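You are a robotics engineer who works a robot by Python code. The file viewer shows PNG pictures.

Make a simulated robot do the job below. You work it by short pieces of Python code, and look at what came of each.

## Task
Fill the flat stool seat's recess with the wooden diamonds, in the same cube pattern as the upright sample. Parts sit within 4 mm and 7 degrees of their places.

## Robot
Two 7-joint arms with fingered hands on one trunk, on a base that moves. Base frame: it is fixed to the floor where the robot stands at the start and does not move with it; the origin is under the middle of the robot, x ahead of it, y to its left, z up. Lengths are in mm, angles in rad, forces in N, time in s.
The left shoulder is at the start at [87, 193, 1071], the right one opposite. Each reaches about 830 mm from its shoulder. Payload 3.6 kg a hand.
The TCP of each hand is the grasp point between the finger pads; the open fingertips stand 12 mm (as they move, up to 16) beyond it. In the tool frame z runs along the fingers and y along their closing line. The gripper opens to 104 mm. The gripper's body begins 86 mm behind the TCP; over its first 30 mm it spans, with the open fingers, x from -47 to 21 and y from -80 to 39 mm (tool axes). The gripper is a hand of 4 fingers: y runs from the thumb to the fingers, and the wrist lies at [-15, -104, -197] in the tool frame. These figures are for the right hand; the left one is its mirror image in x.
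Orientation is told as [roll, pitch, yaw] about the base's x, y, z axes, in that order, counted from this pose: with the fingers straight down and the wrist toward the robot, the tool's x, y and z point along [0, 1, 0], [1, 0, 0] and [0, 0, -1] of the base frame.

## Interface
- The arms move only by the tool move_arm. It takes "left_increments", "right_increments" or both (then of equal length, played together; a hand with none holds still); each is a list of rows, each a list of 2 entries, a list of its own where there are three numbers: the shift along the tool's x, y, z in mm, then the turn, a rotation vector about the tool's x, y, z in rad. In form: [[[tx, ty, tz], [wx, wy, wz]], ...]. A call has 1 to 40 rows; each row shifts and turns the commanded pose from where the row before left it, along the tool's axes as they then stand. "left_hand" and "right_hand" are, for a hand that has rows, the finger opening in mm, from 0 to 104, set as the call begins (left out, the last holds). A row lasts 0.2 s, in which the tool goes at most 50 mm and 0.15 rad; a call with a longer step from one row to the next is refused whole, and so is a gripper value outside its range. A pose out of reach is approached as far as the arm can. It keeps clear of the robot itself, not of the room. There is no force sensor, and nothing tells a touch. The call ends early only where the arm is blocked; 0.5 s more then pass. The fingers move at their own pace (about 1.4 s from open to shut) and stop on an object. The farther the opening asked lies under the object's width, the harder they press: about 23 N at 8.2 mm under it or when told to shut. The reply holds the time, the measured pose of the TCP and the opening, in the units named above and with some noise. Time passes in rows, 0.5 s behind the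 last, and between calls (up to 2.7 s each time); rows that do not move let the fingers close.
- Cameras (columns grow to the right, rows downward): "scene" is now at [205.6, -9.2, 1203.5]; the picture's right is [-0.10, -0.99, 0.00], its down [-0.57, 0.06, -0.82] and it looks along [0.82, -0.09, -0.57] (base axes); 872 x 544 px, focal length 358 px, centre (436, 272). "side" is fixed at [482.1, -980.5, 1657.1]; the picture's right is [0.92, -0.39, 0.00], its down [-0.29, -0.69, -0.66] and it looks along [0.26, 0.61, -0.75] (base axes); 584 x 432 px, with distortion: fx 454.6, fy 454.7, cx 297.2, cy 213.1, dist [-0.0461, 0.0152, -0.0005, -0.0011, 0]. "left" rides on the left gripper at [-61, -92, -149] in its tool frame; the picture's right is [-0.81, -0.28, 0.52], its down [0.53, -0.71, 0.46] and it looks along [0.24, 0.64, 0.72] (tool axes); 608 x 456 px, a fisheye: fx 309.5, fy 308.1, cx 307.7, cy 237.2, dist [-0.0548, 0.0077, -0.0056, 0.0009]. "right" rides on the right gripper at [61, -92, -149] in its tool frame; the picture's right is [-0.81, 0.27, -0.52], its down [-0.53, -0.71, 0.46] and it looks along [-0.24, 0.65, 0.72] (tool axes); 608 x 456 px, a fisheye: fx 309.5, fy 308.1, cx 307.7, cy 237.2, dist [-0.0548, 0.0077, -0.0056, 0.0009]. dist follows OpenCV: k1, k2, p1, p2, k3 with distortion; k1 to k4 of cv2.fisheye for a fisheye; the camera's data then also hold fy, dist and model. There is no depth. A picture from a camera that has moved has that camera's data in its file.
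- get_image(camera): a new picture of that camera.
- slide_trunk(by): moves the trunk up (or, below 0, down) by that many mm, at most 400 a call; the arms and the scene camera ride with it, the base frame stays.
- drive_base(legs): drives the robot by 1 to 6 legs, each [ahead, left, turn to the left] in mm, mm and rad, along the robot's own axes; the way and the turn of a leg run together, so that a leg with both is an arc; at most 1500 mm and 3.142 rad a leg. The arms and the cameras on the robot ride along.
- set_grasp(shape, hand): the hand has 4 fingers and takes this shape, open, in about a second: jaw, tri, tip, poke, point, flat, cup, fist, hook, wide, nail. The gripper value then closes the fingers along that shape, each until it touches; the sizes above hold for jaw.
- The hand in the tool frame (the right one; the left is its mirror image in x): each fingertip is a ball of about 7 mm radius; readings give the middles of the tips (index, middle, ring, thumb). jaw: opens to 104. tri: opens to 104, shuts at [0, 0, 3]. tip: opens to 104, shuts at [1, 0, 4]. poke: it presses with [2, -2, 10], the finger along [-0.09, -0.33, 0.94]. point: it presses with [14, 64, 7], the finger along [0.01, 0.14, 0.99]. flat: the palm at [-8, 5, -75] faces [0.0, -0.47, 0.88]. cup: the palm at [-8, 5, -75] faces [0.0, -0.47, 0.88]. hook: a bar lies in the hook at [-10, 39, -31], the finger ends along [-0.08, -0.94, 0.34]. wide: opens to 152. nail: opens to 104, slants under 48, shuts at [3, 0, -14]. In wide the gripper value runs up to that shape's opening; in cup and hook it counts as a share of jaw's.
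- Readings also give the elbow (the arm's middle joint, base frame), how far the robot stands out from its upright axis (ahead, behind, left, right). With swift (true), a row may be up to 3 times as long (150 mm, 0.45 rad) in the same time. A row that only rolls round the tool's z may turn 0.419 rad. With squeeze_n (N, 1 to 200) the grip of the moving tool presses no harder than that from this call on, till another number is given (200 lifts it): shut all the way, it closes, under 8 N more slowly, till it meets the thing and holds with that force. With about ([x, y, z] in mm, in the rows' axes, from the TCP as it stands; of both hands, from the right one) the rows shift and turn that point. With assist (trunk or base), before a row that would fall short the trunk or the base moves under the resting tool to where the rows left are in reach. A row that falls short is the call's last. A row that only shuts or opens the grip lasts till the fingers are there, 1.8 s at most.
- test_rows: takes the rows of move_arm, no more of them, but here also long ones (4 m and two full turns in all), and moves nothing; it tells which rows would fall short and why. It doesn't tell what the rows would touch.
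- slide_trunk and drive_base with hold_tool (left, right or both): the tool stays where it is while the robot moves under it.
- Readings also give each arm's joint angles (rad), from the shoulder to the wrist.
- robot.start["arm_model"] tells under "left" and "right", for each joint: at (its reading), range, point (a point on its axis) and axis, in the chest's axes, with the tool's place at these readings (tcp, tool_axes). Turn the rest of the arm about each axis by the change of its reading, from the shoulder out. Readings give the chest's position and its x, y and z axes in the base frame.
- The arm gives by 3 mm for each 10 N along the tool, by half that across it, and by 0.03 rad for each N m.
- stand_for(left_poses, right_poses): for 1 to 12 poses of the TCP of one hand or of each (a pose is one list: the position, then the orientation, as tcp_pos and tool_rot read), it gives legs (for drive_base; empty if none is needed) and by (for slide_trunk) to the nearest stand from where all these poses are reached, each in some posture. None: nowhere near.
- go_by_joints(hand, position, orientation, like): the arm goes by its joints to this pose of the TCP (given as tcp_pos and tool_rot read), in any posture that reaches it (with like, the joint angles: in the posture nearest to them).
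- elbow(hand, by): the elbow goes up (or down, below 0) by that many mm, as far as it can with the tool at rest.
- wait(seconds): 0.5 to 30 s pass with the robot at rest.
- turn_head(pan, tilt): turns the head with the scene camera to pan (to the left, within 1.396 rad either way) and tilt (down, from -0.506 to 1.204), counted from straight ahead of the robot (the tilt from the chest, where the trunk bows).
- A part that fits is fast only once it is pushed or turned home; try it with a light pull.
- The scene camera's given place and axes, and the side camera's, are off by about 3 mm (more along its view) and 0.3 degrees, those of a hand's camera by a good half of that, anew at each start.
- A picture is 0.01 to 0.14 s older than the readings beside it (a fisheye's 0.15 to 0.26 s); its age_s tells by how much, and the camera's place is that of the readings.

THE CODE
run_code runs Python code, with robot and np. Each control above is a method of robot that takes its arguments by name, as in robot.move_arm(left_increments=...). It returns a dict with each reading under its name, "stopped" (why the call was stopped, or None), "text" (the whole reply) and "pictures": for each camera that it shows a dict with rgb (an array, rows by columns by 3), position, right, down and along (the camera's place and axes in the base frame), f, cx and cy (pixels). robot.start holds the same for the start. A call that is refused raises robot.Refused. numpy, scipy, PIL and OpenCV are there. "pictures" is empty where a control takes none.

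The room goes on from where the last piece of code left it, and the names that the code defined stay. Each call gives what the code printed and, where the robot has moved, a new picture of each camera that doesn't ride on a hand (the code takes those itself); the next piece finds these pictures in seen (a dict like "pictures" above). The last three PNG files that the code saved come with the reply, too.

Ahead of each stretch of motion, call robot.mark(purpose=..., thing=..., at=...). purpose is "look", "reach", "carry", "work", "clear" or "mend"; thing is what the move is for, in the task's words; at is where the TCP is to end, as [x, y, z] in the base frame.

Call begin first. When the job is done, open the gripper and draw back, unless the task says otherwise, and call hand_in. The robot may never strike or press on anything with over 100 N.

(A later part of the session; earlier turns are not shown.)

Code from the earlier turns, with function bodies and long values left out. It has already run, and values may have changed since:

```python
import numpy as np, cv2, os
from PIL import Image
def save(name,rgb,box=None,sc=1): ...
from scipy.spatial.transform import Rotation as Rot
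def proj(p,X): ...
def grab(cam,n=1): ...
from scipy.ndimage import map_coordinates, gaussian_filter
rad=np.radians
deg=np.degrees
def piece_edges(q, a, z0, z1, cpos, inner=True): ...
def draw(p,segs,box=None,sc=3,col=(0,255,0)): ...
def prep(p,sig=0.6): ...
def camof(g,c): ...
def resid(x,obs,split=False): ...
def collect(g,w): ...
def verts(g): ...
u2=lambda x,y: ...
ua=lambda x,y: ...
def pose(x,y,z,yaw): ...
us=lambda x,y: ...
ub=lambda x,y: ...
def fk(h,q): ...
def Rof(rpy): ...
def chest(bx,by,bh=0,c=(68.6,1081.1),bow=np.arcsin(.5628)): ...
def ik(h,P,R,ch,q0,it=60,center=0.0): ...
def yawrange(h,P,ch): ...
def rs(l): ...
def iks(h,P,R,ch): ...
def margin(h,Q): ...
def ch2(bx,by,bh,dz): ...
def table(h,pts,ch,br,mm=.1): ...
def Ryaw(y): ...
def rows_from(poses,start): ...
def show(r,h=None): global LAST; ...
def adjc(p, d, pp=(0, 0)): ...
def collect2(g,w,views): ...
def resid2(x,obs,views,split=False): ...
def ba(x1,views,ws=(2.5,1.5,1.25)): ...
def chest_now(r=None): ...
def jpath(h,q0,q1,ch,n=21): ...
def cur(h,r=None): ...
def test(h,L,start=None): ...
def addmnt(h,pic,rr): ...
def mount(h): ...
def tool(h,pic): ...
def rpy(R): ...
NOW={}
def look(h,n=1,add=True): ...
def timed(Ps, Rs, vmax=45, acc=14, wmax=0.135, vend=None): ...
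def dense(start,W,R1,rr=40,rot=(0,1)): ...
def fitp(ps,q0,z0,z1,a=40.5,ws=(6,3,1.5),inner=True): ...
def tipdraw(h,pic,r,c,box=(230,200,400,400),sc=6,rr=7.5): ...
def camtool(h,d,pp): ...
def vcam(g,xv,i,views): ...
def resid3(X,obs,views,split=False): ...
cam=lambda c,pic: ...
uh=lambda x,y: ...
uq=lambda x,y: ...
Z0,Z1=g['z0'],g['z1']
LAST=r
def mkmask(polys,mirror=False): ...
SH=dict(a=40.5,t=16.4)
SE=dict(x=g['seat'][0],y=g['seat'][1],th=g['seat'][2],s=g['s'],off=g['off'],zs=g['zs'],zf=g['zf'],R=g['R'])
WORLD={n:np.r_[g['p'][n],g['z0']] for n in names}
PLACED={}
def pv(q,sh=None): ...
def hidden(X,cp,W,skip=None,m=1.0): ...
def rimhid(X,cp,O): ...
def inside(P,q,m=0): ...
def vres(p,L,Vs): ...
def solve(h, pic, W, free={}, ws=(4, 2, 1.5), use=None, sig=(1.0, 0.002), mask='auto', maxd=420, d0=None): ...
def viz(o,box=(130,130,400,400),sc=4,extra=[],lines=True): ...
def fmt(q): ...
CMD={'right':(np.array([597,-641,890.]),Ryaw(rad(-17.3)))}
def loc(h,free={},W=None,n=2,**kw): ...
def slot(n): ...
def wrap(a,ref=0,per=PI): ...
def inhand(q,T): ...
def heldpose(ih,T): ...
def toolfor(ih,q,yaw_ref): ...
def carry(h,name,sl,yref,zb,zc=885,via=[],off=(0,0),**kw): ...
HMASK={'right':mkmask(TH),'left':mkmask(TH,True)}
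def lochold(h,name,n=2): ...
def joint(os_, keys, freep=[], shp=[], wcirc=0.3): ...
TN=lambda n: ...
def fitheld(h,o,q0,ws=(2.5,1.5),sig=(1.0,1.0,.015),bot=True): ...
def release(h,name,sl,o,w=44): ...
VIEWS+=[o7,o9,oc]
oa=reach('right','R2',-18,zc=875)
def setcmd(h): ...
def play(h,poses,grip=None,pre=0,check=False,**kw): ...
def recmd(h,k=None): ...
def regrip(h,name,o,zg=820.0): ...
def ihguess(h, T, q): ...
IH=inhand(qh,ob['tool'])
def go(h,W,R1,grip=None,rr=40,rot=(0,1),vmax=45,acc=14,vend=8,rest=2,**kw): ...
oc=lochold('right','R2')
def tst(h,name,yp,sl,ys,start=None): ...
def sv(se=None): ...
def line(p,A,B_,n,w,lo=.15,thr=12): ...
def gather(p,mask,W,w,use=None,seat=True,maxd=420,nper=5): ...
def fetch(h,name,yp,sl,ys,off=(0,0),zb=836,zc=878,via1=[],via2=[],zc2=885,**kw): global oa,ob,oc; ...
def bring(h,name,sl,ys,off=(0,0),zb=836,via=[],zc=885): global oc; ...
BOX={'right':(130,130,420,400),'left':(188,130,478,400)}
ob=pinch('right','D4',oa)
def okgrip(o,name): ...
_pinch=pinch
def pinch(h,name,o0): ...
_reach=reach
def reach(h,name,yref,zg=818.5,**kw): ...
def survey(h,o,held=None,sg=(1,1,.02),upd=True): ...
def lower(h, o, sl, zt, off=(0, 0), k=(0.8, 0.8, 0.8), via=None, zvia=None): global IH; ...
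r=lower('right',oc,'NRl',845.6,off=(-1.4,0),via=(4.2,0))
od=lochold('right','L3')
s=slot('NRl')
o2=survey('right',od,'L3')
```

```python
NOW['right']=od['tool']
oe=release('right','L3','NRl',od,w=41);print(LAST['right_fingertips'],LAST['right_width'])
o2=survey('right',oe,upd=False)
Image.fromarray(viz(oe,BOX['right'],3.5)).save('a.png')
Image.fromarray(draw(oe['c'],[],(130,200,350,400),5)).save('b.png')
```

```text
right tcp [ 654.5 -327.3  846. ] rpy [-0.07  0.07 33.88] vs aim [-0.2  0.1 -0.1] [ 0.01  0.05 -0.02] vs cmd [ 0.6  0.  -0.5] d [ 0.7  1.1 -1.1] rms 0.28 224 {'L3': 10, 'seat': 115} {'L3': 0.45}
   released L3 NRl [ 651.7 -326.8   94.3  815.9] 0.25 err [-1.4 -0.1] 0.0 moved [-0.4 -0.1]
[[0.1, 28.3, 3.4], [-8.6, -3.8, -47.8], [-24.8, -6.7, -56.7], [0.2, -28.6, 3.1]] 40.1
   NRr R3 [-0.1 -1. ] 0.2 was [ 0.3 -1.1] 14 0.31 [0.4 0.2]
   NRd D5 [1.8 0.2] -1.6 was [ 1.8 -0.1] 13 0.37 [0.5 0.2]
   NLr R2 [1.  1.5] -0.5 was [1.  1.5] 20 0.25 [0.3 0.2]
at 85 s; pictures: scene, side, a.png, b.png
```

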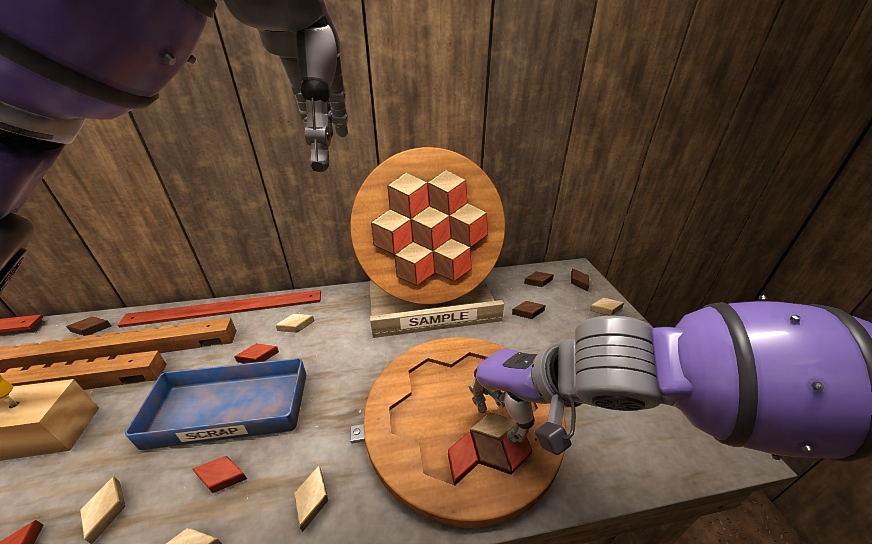

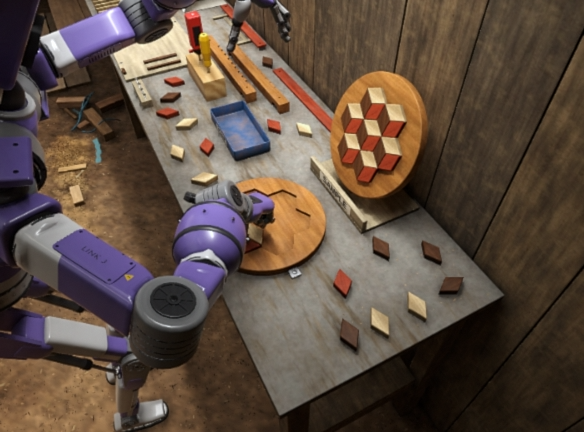

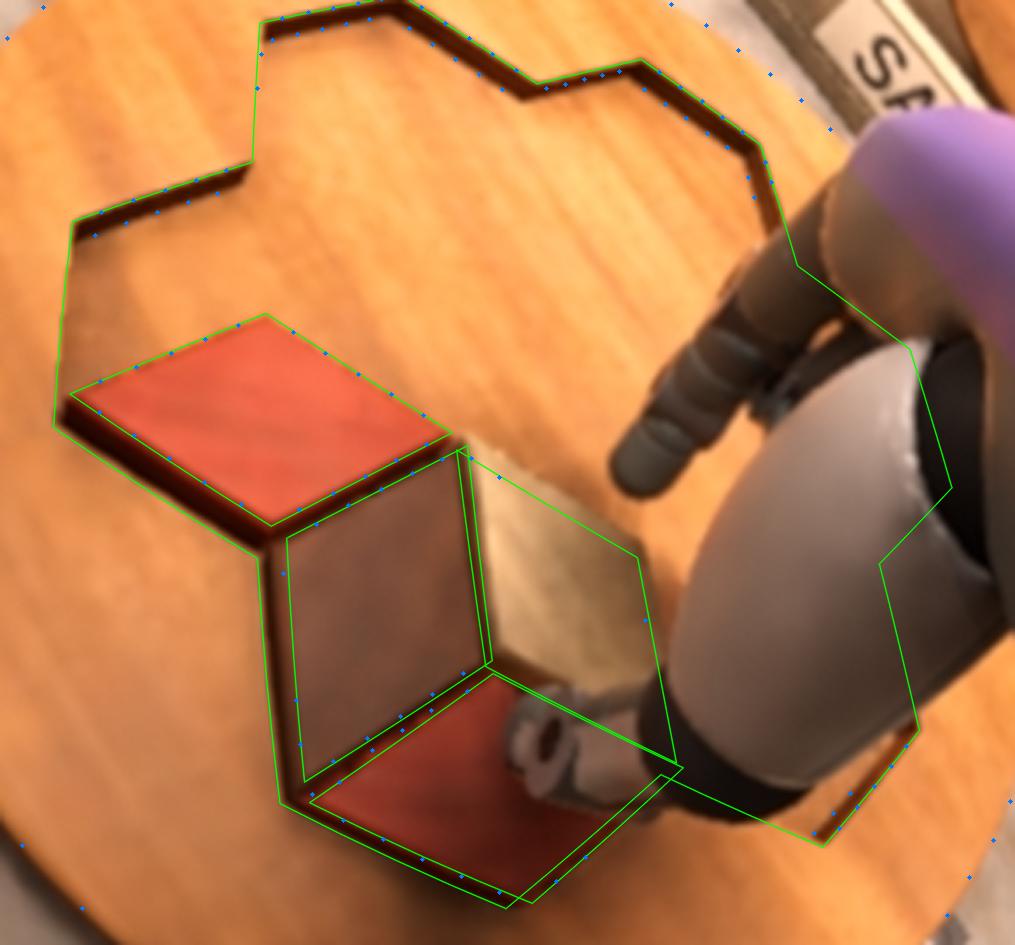

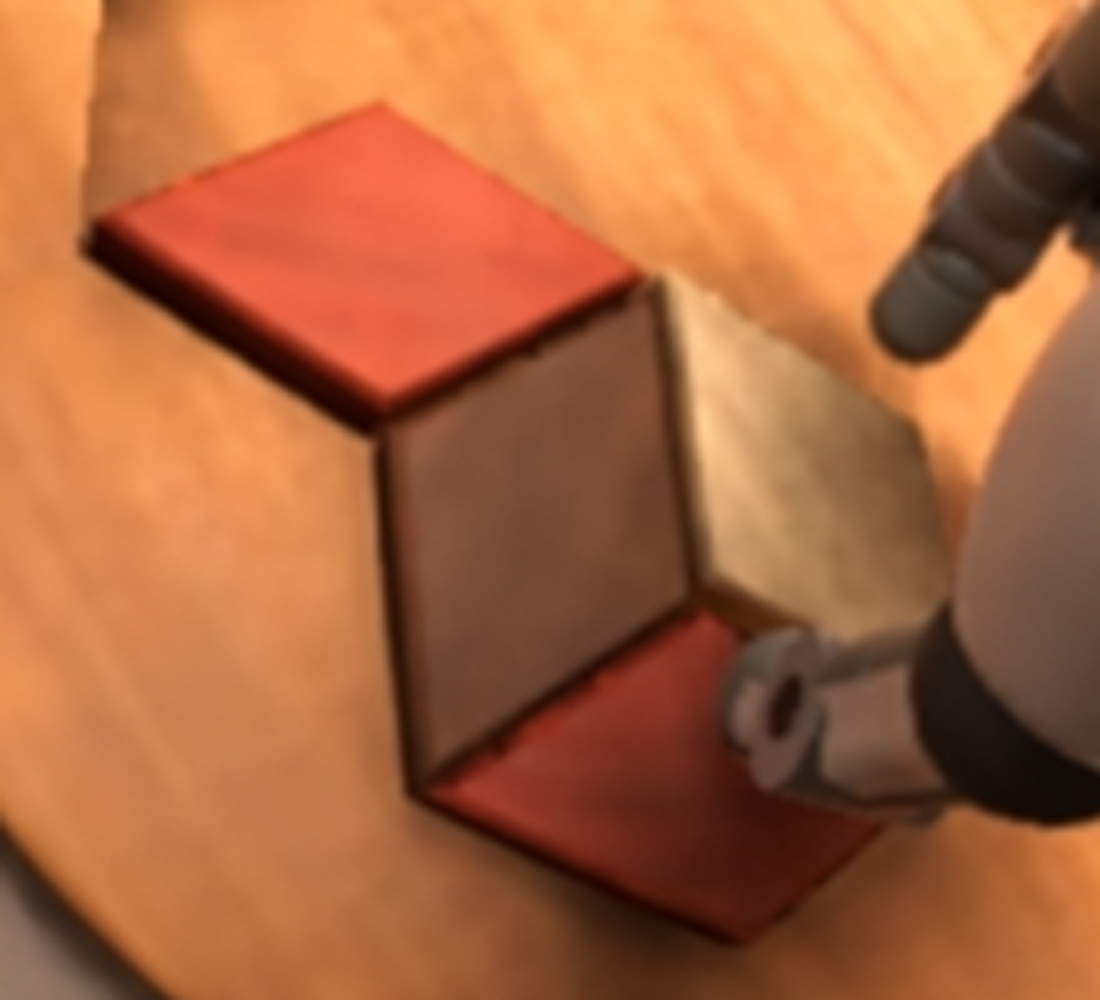

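```python
def coarse(h,o,q0,rng=5,mask=None):
    c=o['c'];fl=prep(c);mask=HMASK[h] if mask is None else mask;O=sv()[:18,:2].astype(np.float32)
    oth={n:q for n,q in o['W'].items() if np.linalg.norm(q[:2]-q0[:2])>15};V=pv(q0);pts=[]
    for i,j,k in piece_edges(q0,SH['a'],0,0,c['position']):
        if k=='bot':continue
        for t in np.linspace(.1,.9,12):
            X=V[i]+(V[j]-V[i])*t;uv=proj(c,X);u_,v_=np.round(uv).astype(int)
            if mask[v_,u_] and not hidden(X,c['position'],oth,m=-2):pts.append((X,V[j]-V[i],k))
    X=np.array([p_[0] for p_ in pts]);D=np.array([p_[1] for p_ in pts]);top=np.array([p_[2]=='top' for p_ in pts]);best=None
    for da in(-.05,0,.05):
      Rz=Rot.from_euler('z',da).as_matrix();c0=np.r_[q0[:2],0];Xr=(X-c0)@Rz.T+c0
      for dx in np.arange(-rng,rng+.1,.5):
        for dy in np.arange(-rng,rng+.1,.5):
            Y=Xr+[dx,dy,0];uv=proj(c,Y);d=proj(c,Y+D*.01)-uv;d/=np.linalg.norm(d,axis=1)[:,None];nr=np.c_[d[:,1],-d[:,0]]
            a=uv+nr*1.3;b=uv-nr*1.3
            G=np.stack([np.log(map_coordinates(f,a.T[::-1],order=1)+25)-np.log(map_coordinates(f,b.T[::-1],order=1)+25) for f in fl],1)
            sc=np.where(top,np.linalg.norm(G,axis=1)+2*np.linalg.norm(G-G.mean(1)[:,None],axis=1),.5*np.maximum(G.sum(1),0)/1.73)
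            sc=np.sqrt(sc).sum()*(1-.002*(dx*dx+dy*dy)-8*da*da)
            if best is None or sc>best[0]:best=(sc,dx,dy,da)
    q=q0.copy();q[:3]+=best[1:];return q
def refit(h,o,name):
    q1=coarse(h,o,o['W'][name]);qh,L,e=fitheld(h,o,q1,ws=(1.75,1.25),sig=(1.,1.,.025),bot=False)
    o['L']=[l for l in o['L'] if l[0]!=name]+[(name,)+l[1:] for l in L];o['W'][name]=qh;return qh,len(L),e
qh,k,e=refit('right',oe,'L3');s=slot('NRl');print(fmt(qh),qh[:2]-s[:2],k,e);WORLD['L3']=qh
Image.fromarray(viz(oe,(200,220,350,370),7)).save('a.png')
ps=grab('scene',4);save('b.png',ps['rgb'],(420,390,560,490),9)
```

```text
[ 655.6 -325.4   94.2  815.9] [2.52195086 1.22588909] 28 0.4031012666867769
at 85 s; pictures: a.png, b.png
```

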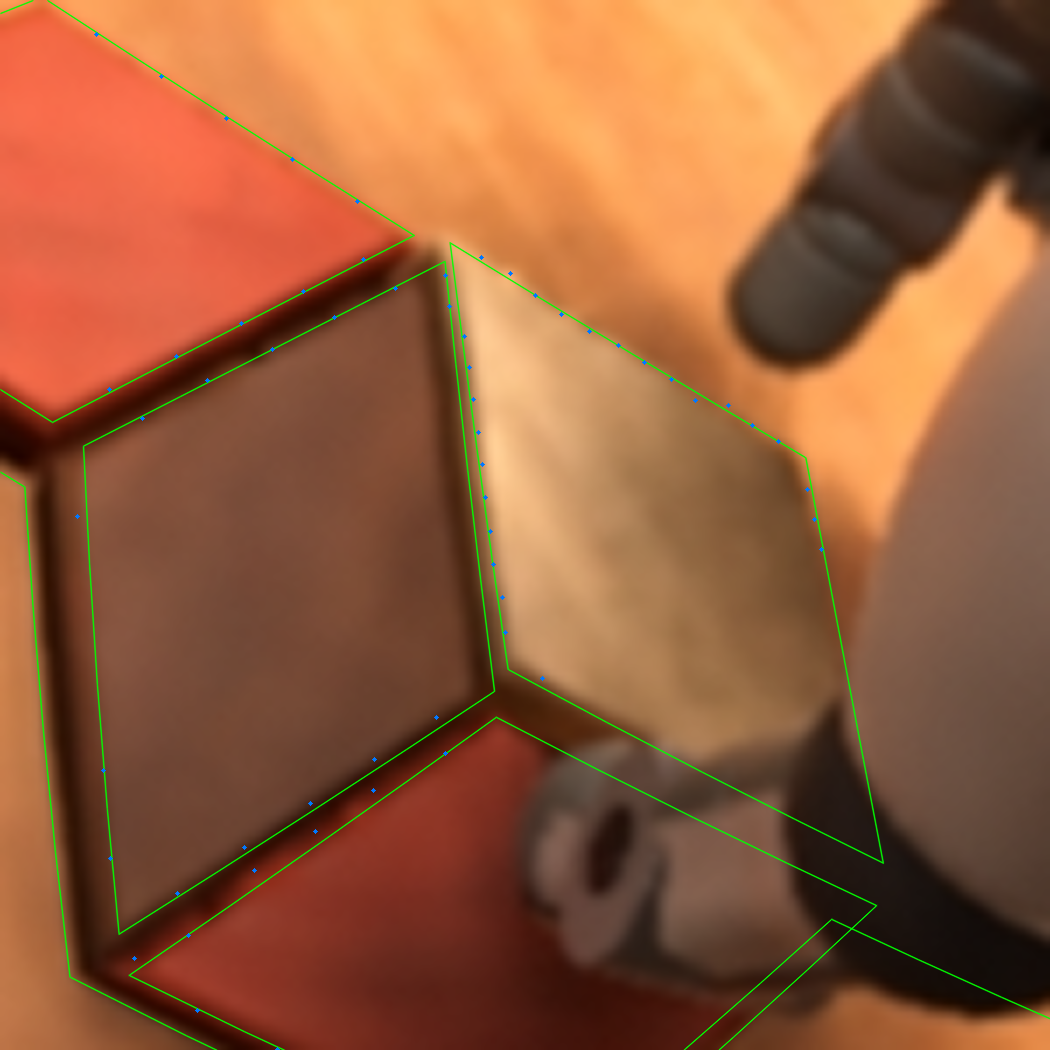

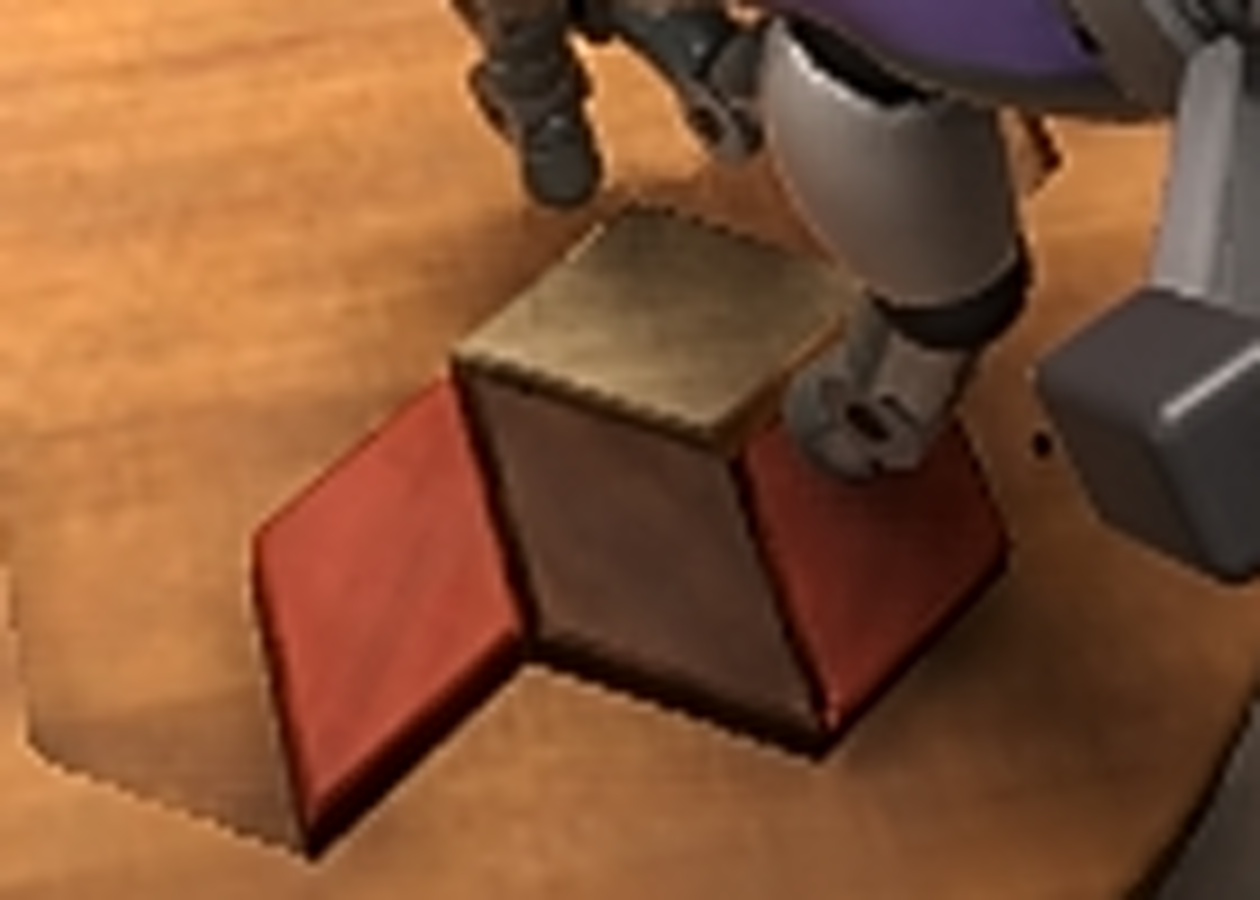

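```python
WORLD['D5'][:3]=slot('NRd')[:3]+[.3,-.3,rad(-.8)];WORLD['R3'][:3]=slot('NRr')[:3]+[0,-1,0]
NOW['right']=oe['tool']
fetch('right','D4',23,'Rd',-26,off=(4.5,-2),grip=46)
```

```text
right tcp [ 749.7 -629.6  819.3] rpy [ 0.08  0.29 22.51] vs aim [ 1.2 -0.2  0.8] [0.08 0.29 0.11] vs cmd [ 1.2 -0.2  0.8] d [-0.1  0.2  0.1] rms 0.22 119 {'D4': 13, 'seat': 38} {'D4': 0.27}
   piece [ 746.  -629.2   86.8  800.6] map [ 747.5 -629.5   82.4  800.6] in tool [ 1.8 -3.2  2.3] elbow [388.9, -672.5, 1122.4] [1.756, 1.197, -1.646, 1.272, 1.904, -0.602, -0.534]
right tcp [ 749.7 -629.6  819.1] rpy [ 0.06  0.27 22.51] vs aim [ 0.1  0.  -0.2] [-0.02 -0.02 -0.  ] vs cmd [ 1.3 -0.1  0.6] d [-0.   0.4  0.2] rms 0.21 106 {'seat': 38} {}
   pinched 33.5 [ 748.  -628.4   86.8  800.6] [ 748.  -628.6   86.   800.6] 38 0.36 in tool [ 1.6 -1.2  2. ] [1.1, 21.7, 4.6] [0.7, -24.6, 2.8]
   elbow [501.9, -577.5, 1106.4] [1.854, 0.714, -1.707, 2.037, 0.691, -1.606, 1.906]
right tcp [ 691.2 -344.9  853.9] rpy [ -0.17   0.15 -29.12] vs aim [ 0.4  1.5 -0.6] [-0.17  0.15  0.09] vs cmd [ 0.4  1.5 -0.6] d [ 0.4  1.3 -1.1] rms 0.37 252
   held [ 691.4 -342.2   35.2  835.4   -0.3    0. ] slip [0.6 0.6 0.8] 39 0.34 w 33.5 [1.1, 21.7, 4.6] [0.7, -24.6, 2.8]
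   hover err [5.5 0.2] 0.9
at 94 s; pictures: scene, side, b.png
```

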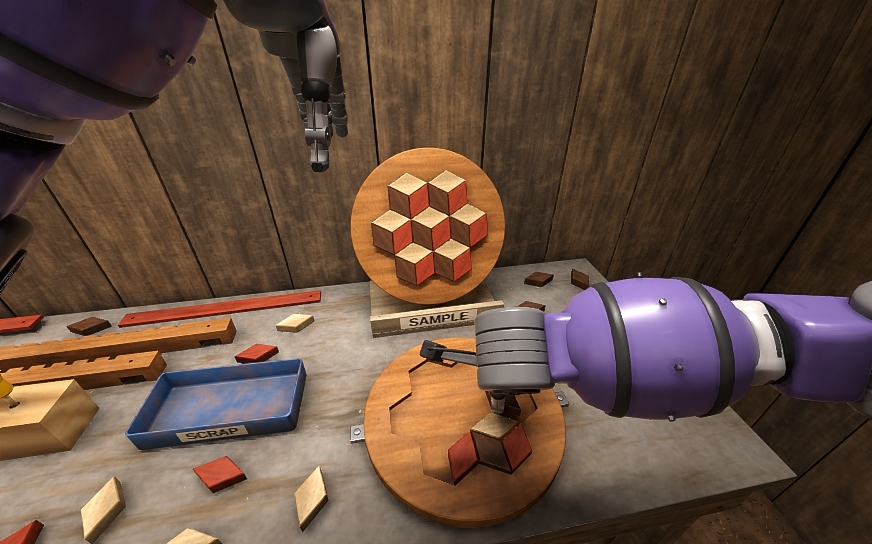

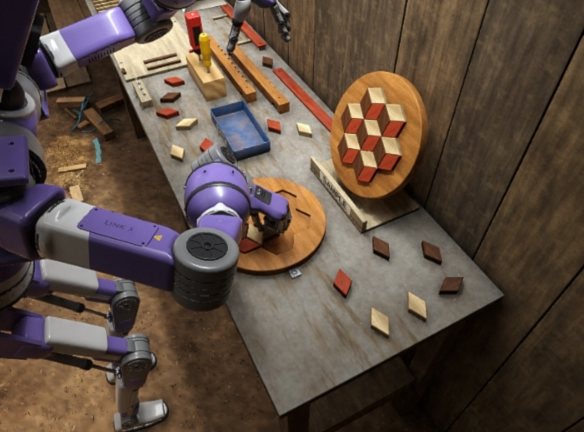

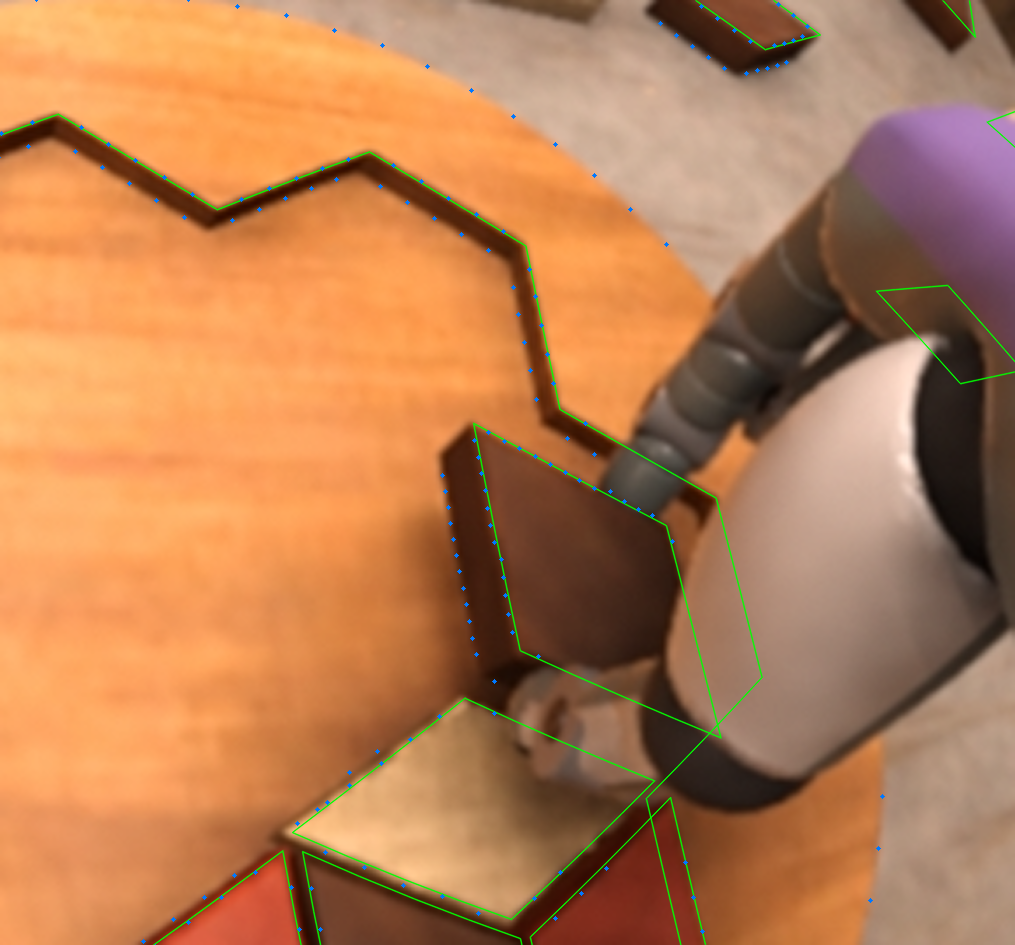

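```python
r=lower('right',oc,'Rd',845.3,off=(-1.3,.5),via=(4.5,-1.5))
od=lochold('right','D4');s=slot('Rd');print(od['held'][:2]-s[:2],r['right_tcp_pos'])
IH=od['ih']
r=play('right',[],0,pre=1,squeeze_n=1);print(r['time_s'])
od2=lochold('right','D4');print(od2['held'][:2]-s[:2],od['ih'][0],od2['ih'][0])
Image.fromarray(np.hstack([viz(od,(220,220,380,400),4.5),viz(od2,(220,220,380,400),4.5)])).save('b.png')
```

```text
right tcp [ 684.4 -345.6  845.8] rpy [  0.1   -0.28 -30.15] vs aim [ 0.1 -1.   0.5] [ 0.1  -0.28 -0.12] vs cmd [0.4 0.1 0.1] d [ 0.   0.3 -0.6] rms 0.34 239
   held [ 685.  -342.9   34.3  827.3   -0.2   -0.5] slip [0.3 0.  0.1] 37 0.33 w 33.2 [1.1, 21.7, 4.6] [0.7, -24.6, 2.8]
[-0.91763433 -0.48410128] [684.3, -347.1, 845.9]
95.8
right tcp [ 684.1 -346.   845.1] rpy [  0.06  -0.2  -30.14] vs aim [-0.3 -0.4 -0.7] [-0.04  0.08  0.02] vs cmd [ 0.1 -0.3 -0.6] d [-0.2  0.3 -1.3] rms 0.36 240
   held [ 685.  -343.4   34.   826.6   -0.2   -0.4] slip [ 0.3 -0.1 -0.4] 36 0.27 w 31.7 [0.4, 23.0, 3.3] [0.7, -24.6, 2.8]
[-0.94417453 -0.95935059] [ 2.57779407 -0.85590555  2.04300136] [ 2.65489452 -0.548244    2.04414168]
at 96 s; pictures: scene, side, b.png
```

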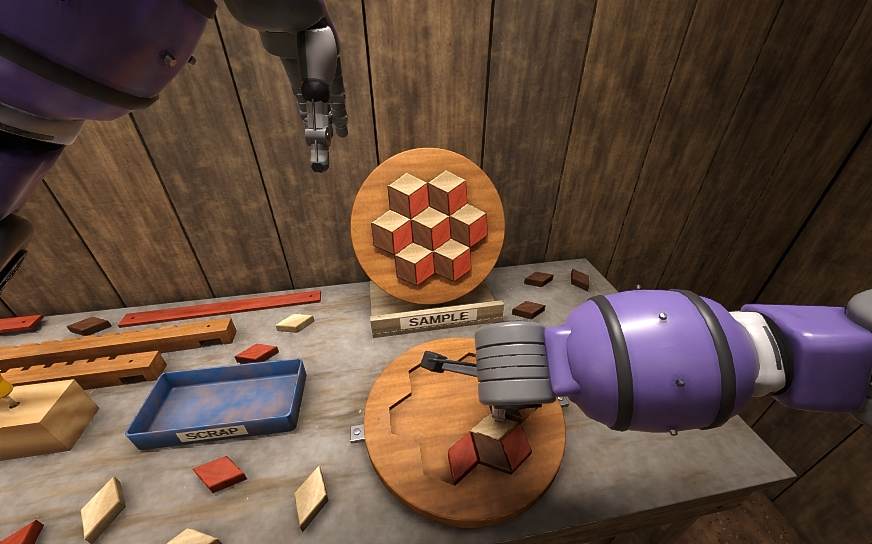

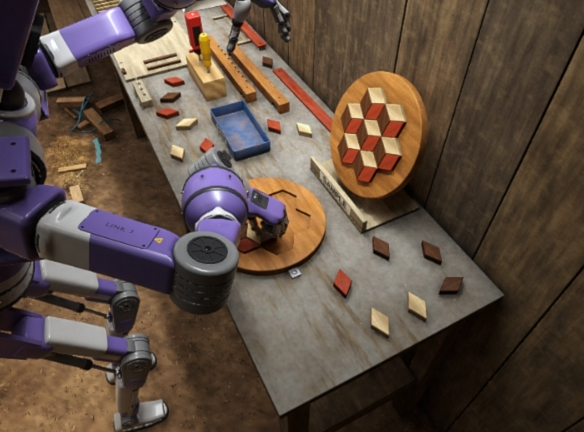

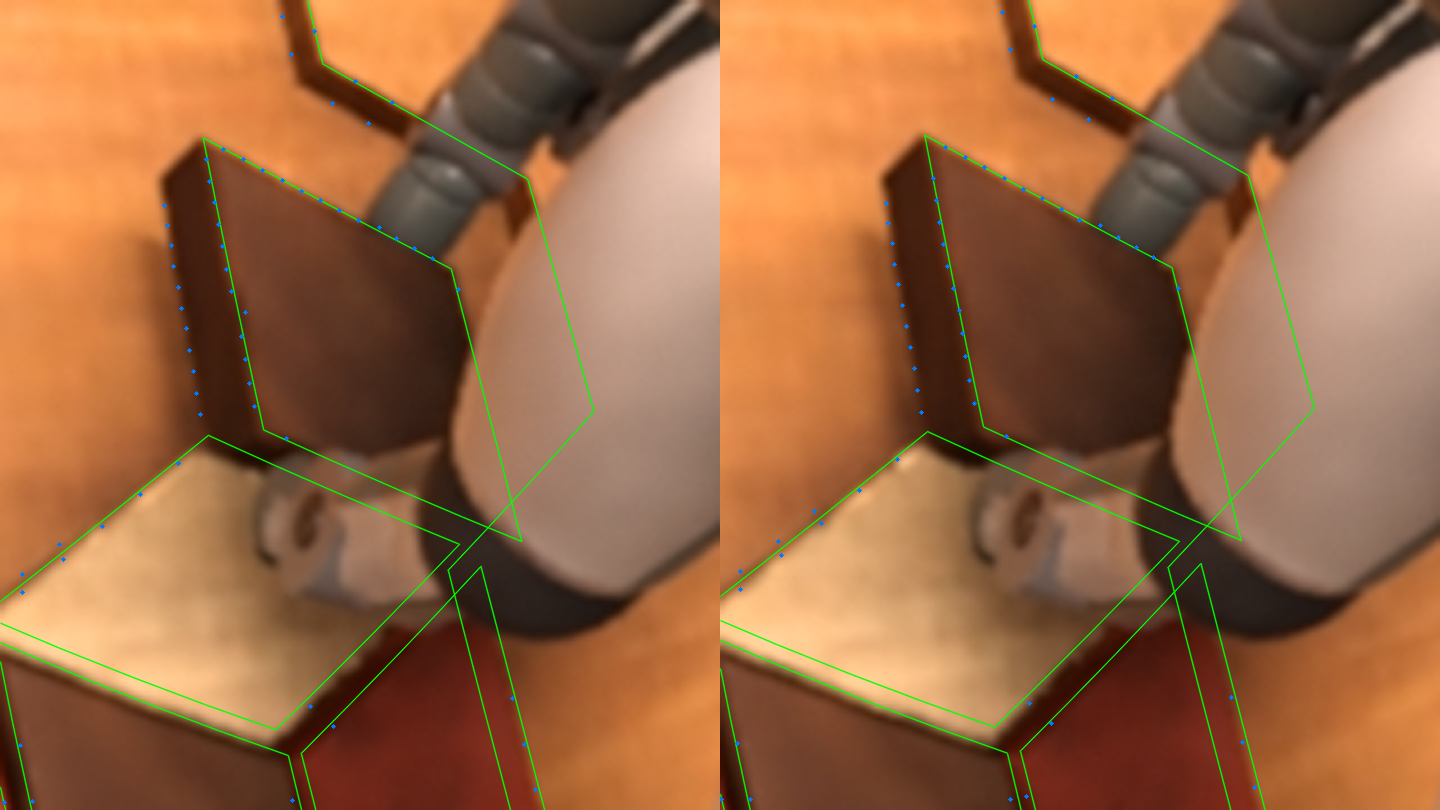

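```python
def release(h,name,sl,o,w=37):
    P=NOW[h][0];robot.mark(purpose='clear',thing=TN(name),at=[round(float(P[0]),1),round(float(P[1]),1),875.])
    r=play(h,[],w,pre=1)
    W=dict(WORLD);W[name]=np.r_[o['held'][:3],SE['zf']]
    o2=loc(h,{},W,n=3,use=list(WORLD));qh,k,e=refit(h,o2,name)
    WORLD[name]=qh;PLACED[name]=sl;VIEWS.append(o2);s=slot(sl);d=np.r_[qh[:2]-o['held'][:2],0]@o2['tool'][1]
    print('   released',name,sl,fmt(qh),k,round(e,2),'err',np.round(qh[:2]-s[:2],1),round(deg(wrap(qh[2]-s[2])),1),'moved (tool x,y)',np.round(d[:2],1),r[h+'_width'],r[h+'_fingertips'][0],r[h+'_fingertips'][3])
    Image.fromarray(viz(o2,BOX[h],3.5)).save('c.png')
    return o2
WORLD['L3'][:2]+=[-1.3,.6]
oe=release('right','D4','Rd',od2)
```

```text
right tcp [ 684.  -346.1  845.2] rpy [  0.05  -0.17 -30.15] vs aim [-0.1 -0.1  0.1] [-0.01  0.02 -0.02] vs cmd [-0.1 -0.4 -0.5] d [-0.2  0.2 -1.1] rms 0.4 210 {'seat': 120} {}
   released D4 Rd [ 687.9 -340.6   36.9  815.9] 27 0.3 err [1.9 1.8] 2.6 moved (tool x,y) [3.8 1.1] 35.4 [0.0, 26.2, 5.2] [0.5, -26.7, 2.8]
at 97 s; pictures: scene, side, c.png
```

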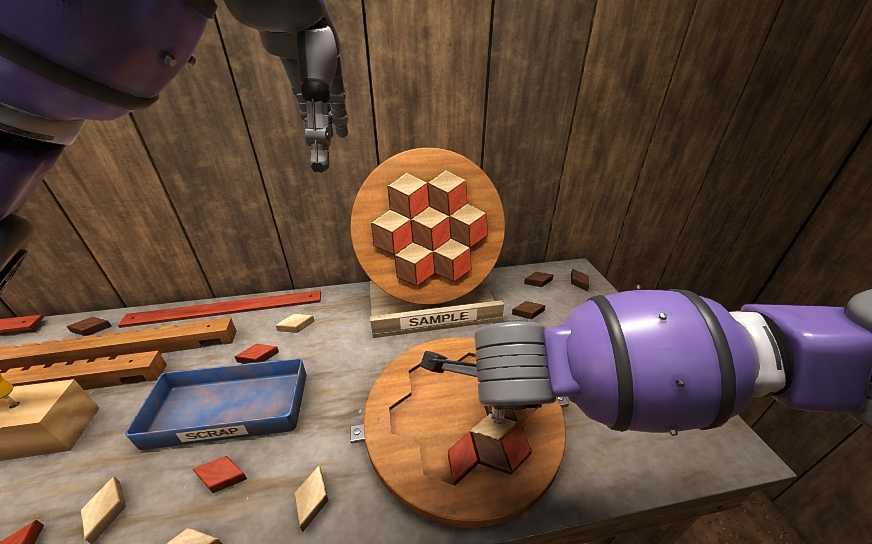

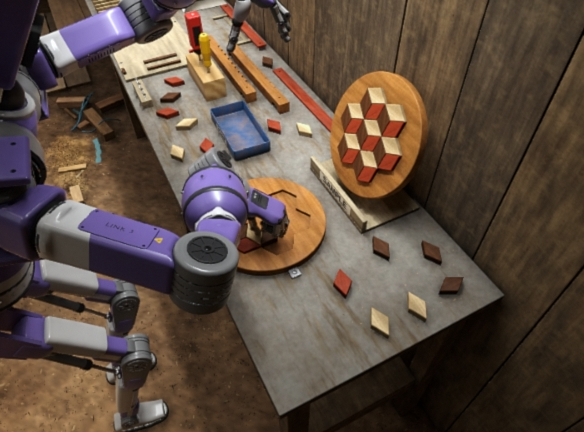

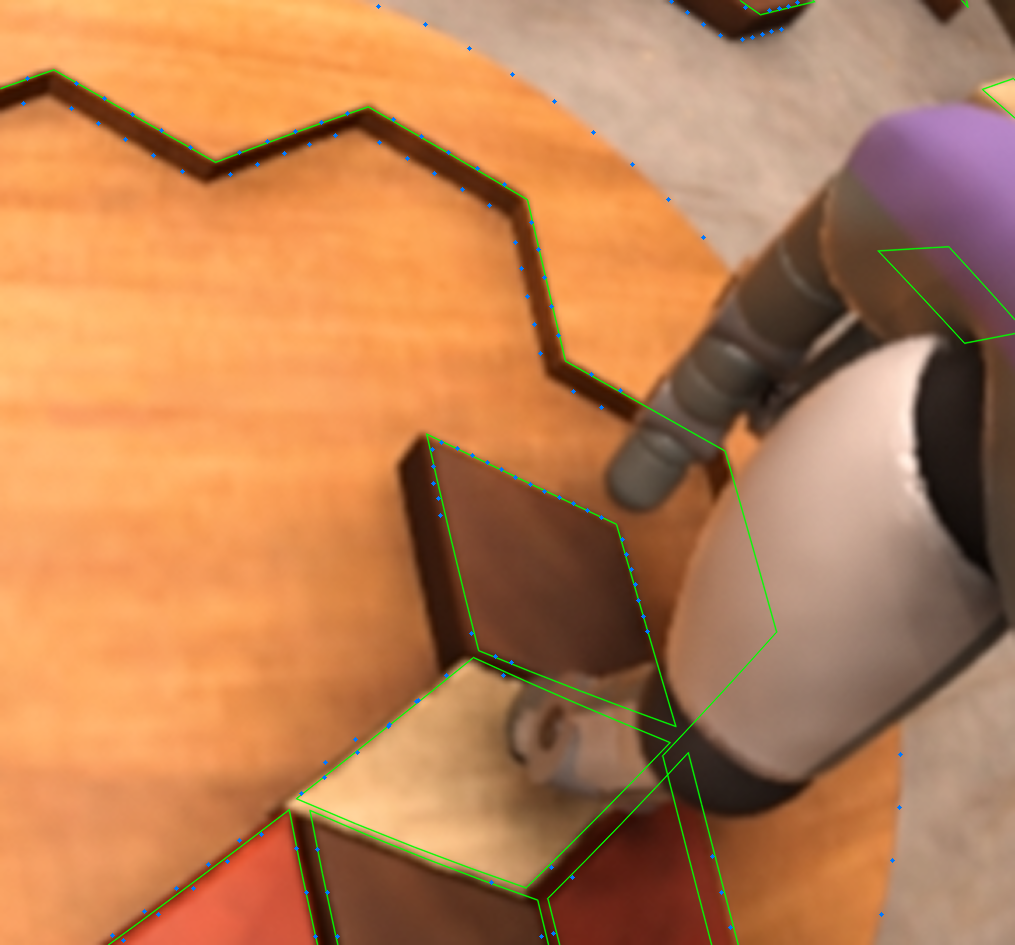

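```python
NOW['right']=oe['tool']
fetch('right','R1',-45,'Rr',34,off=(.3,.3),grip=46)
```

```text
right tcp [ 788.8 -515.6  817.2] rpy [ -0.01  -0.08 -45.44] vs aim [-0.4  0.1 -1.3] [-0.01 -0.08 -0.1 ] vs cmd [-0.4  0.1 -1.3] d [-1.  -0.2 -0.3] rms 0.27 135 {'R1': 11, 'seat': 10} {'R1': 0.24}
   piece [ 789.  -514.5   74.9  800.6] map [ 788.8 -514.8   74.7  800.6] in tool [ 0.9 -0.6  0.2] elbow [477.9, -609.4, 1107.1] [1.819, 0.841, -1.686, 1.522, 0.737, -1.292, 1.709]
right tcp [ 788.5 -516.   817.2] rpy [ -0.    -0.12 -45.46] vs aim [-0.3 -0.4  0. ] [ 0.01 -0.04 -0.02] vs cmd [-0.7 -0.3 -1.3] d [-1.2 -0.5 -0.3] rms 0.28 124 {'seat': 10} {}
   pinched 33.6 [ 788.7 -514.2   74.9  800.6] [ 789.6 -514.7   75.9  800.6] 31 0.19 in tool [ 1.6 -0.2  0.2] [0.1, 24.1, 3.3] [-0.7, -22.3, 3.1]
   elbow [425.4, -655.8, 1134.9] [1.892, 1.077, -1.756, 1.984, 1.026, -0.712, 0.557]
right tcp [ 691.5 -379.2  853.5] rpy [ 0.57  0.06 33.1 ] vs aim [1.5 0.5 0.9] [0.57 0.06 0.17] vs cmd [1.5 0.5 0.9] d [-0.2  0.4 -0.6] rms 0.38 302
   held [ 690.9 -378.1  153.5  836.9    0.4    0.5] slip [ 0.5 -0.2 -1. ] 30 0.5 w 33.6 [0.1, 24.1, 3.3] [-0.7, -22.3, 3.1]
   hover err [2.2 0.6] -0.8
at 105 s; pictures: scene, side, b.png
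```

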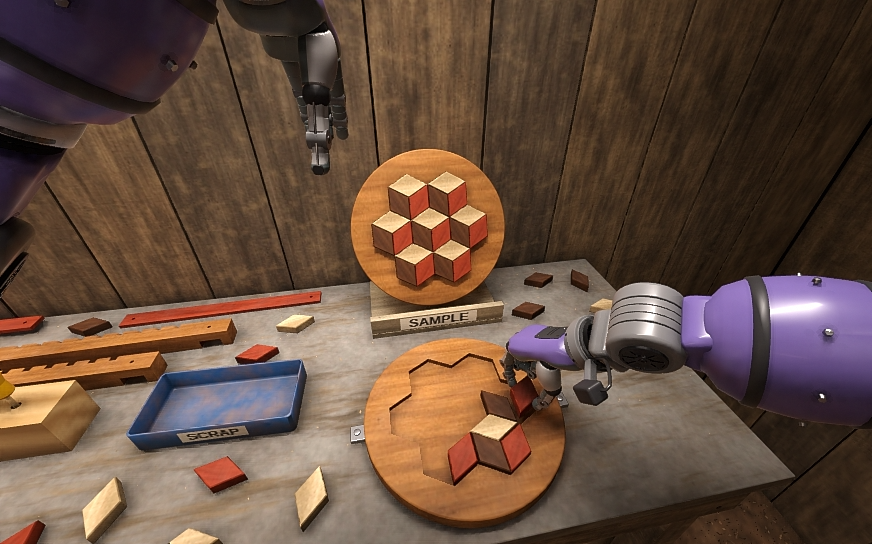

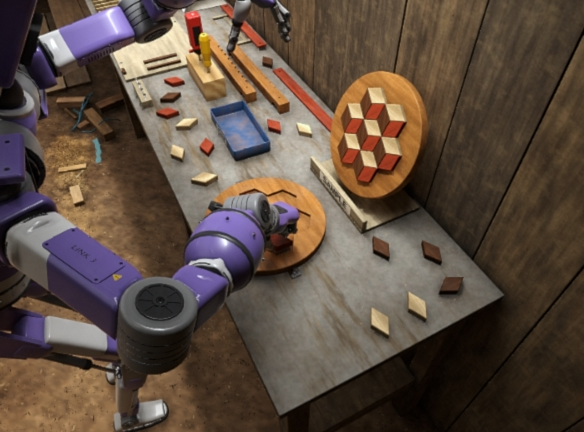

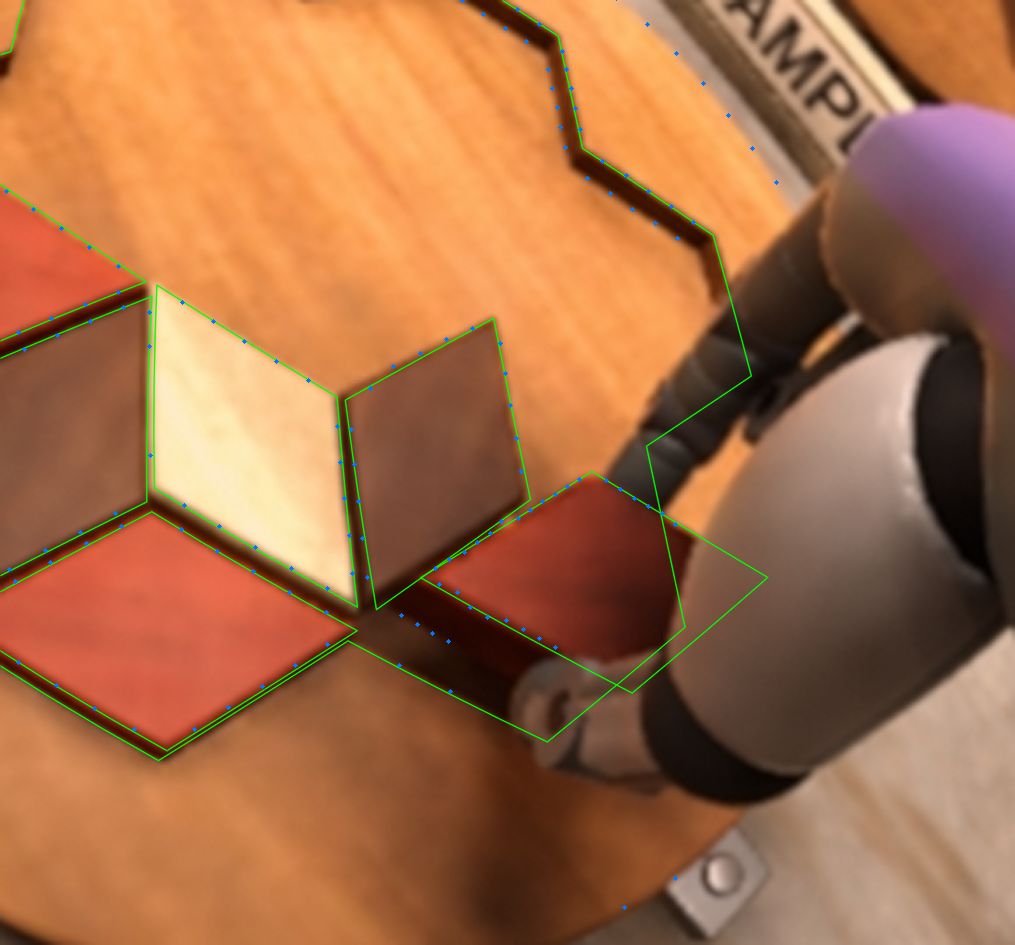

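```python
o2=survey('right',oc,'R1')
def lower(h,o,sl,zt,off=(0,0),k=(.8,.8,.8),via=None,zvia=None,sq=1.3):
    global IH
    IH=o['ih'];q=slot(sl).copy();q[:2]+=off;y0=rpy(o['tool'][1])[2]
    P,y=toolfor(IH,q,y0);P[2]=zt
    Pc,Rc=CMD[h];Pm,Rm=o['tool']
    NOW[h]=(Pc+np.array(k)*(Pm-Pc),Rot.from_rotvec(.7*Rot.from_matrix(Rm@Rc.T).as_rotvec()).as_matrix()@Rc)
    P0_=NOW[h][0];dz=P0_[2]-P[2];v=np.zeros(2) if via is None else np.array(via)-off
    W=[(P[0]+v[0],P[1]+v[1],P0_[2]-min(2,dz*.3))]
    if via is not None:
        if zvia is None: W+=[(P[0]+v[0],P[1]+v[1],P[2]+1.)]
        else: W+=[(P[0]+v[0],P[1]+v[1],zvia+1.5),(P[0],P[1],zvia)]
    return go(h,W+[P],y,grip=0,rr=1.5,rot=(0,.3),vmax=5,acc=2.5,vend=1.5,rest=1,squeeze_n=sq)
r=lower('right',oc,'Rr',836.6,off=(-.4,.2))
od=lochold('right','R1');s=slot('Rr');print(od['held'][:2]-s[:2])
if np.linalg.norm(od['held'][:2]-s[:2])<1.8 and od['held'][3]<822: oe=release('right','R1','Rr',od,w=40)
else: Image.fromarray(viz(od,BOX['right'],3.5)).save('b.png')
```

```text
NRr R3 [-0.6 -0. ] 0.3 was [ 0. -1.] 20 0.18 [0.3 0.3]
   NRd D5 [-1.   0.3] -0.3 was [ 0.3 -0.3] 19 0.49 [0.3 0.3]
   NLr R2 [0.3 1.6] -0.3 was [1.  1.5] 20 0.28 [0.3 0.3]
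   NRl L3 [0.4 2.8] 0.7 was [1.2 1.8] 20 0.27 [0.2 0.3]
   Rd D4 [1.7 3.2] 1.7 was [1.9 1.8] 19 0.5 [0.3 0.3]
right tcp [ 688.1 -379.2  836.9] rpy [-0.26 -0.18 33.54] vs aim [-0.8  0.4  0.3] [-0.26 -0.18 -0.34] vs cmd [0.3 0.8 0.9] d [-0.   1.7 -1.3] rms 0.31 288
   held [ 688.  -377.3  153.3  820.2   -0.2   -0.2] slip [ 0.5  0.9 -0.7] 17 0.34 w 31.6 [-0.2, 25.1, 3.9] [0.6, -23.1, 3.5]
[-0.66143628  1.42047175]
right tcp [ 687.8 -380.5  836.4] rpy [-0.28 -0.03 33.48] vs aim [-0.3 -1.2 -0.4] [-0.02  0.15 -0.06] vs cmd [ 0.  -0.4  0.5] d [ 0.7  1.1 -0.1] rms 0.31 265 {'seat': 128} {}
   released R1 Rr [ 689.7 -378.3  154.5  815.9] 23 0.44 err [1.1 0.4] 0.2 moved (tool x,y) [-1.8  0.9] 39.3 [-0.3, 29.0, 4.4] [1.3, -27.3, 2.6]
at 108 s; pictures: scene, side, c.png
```

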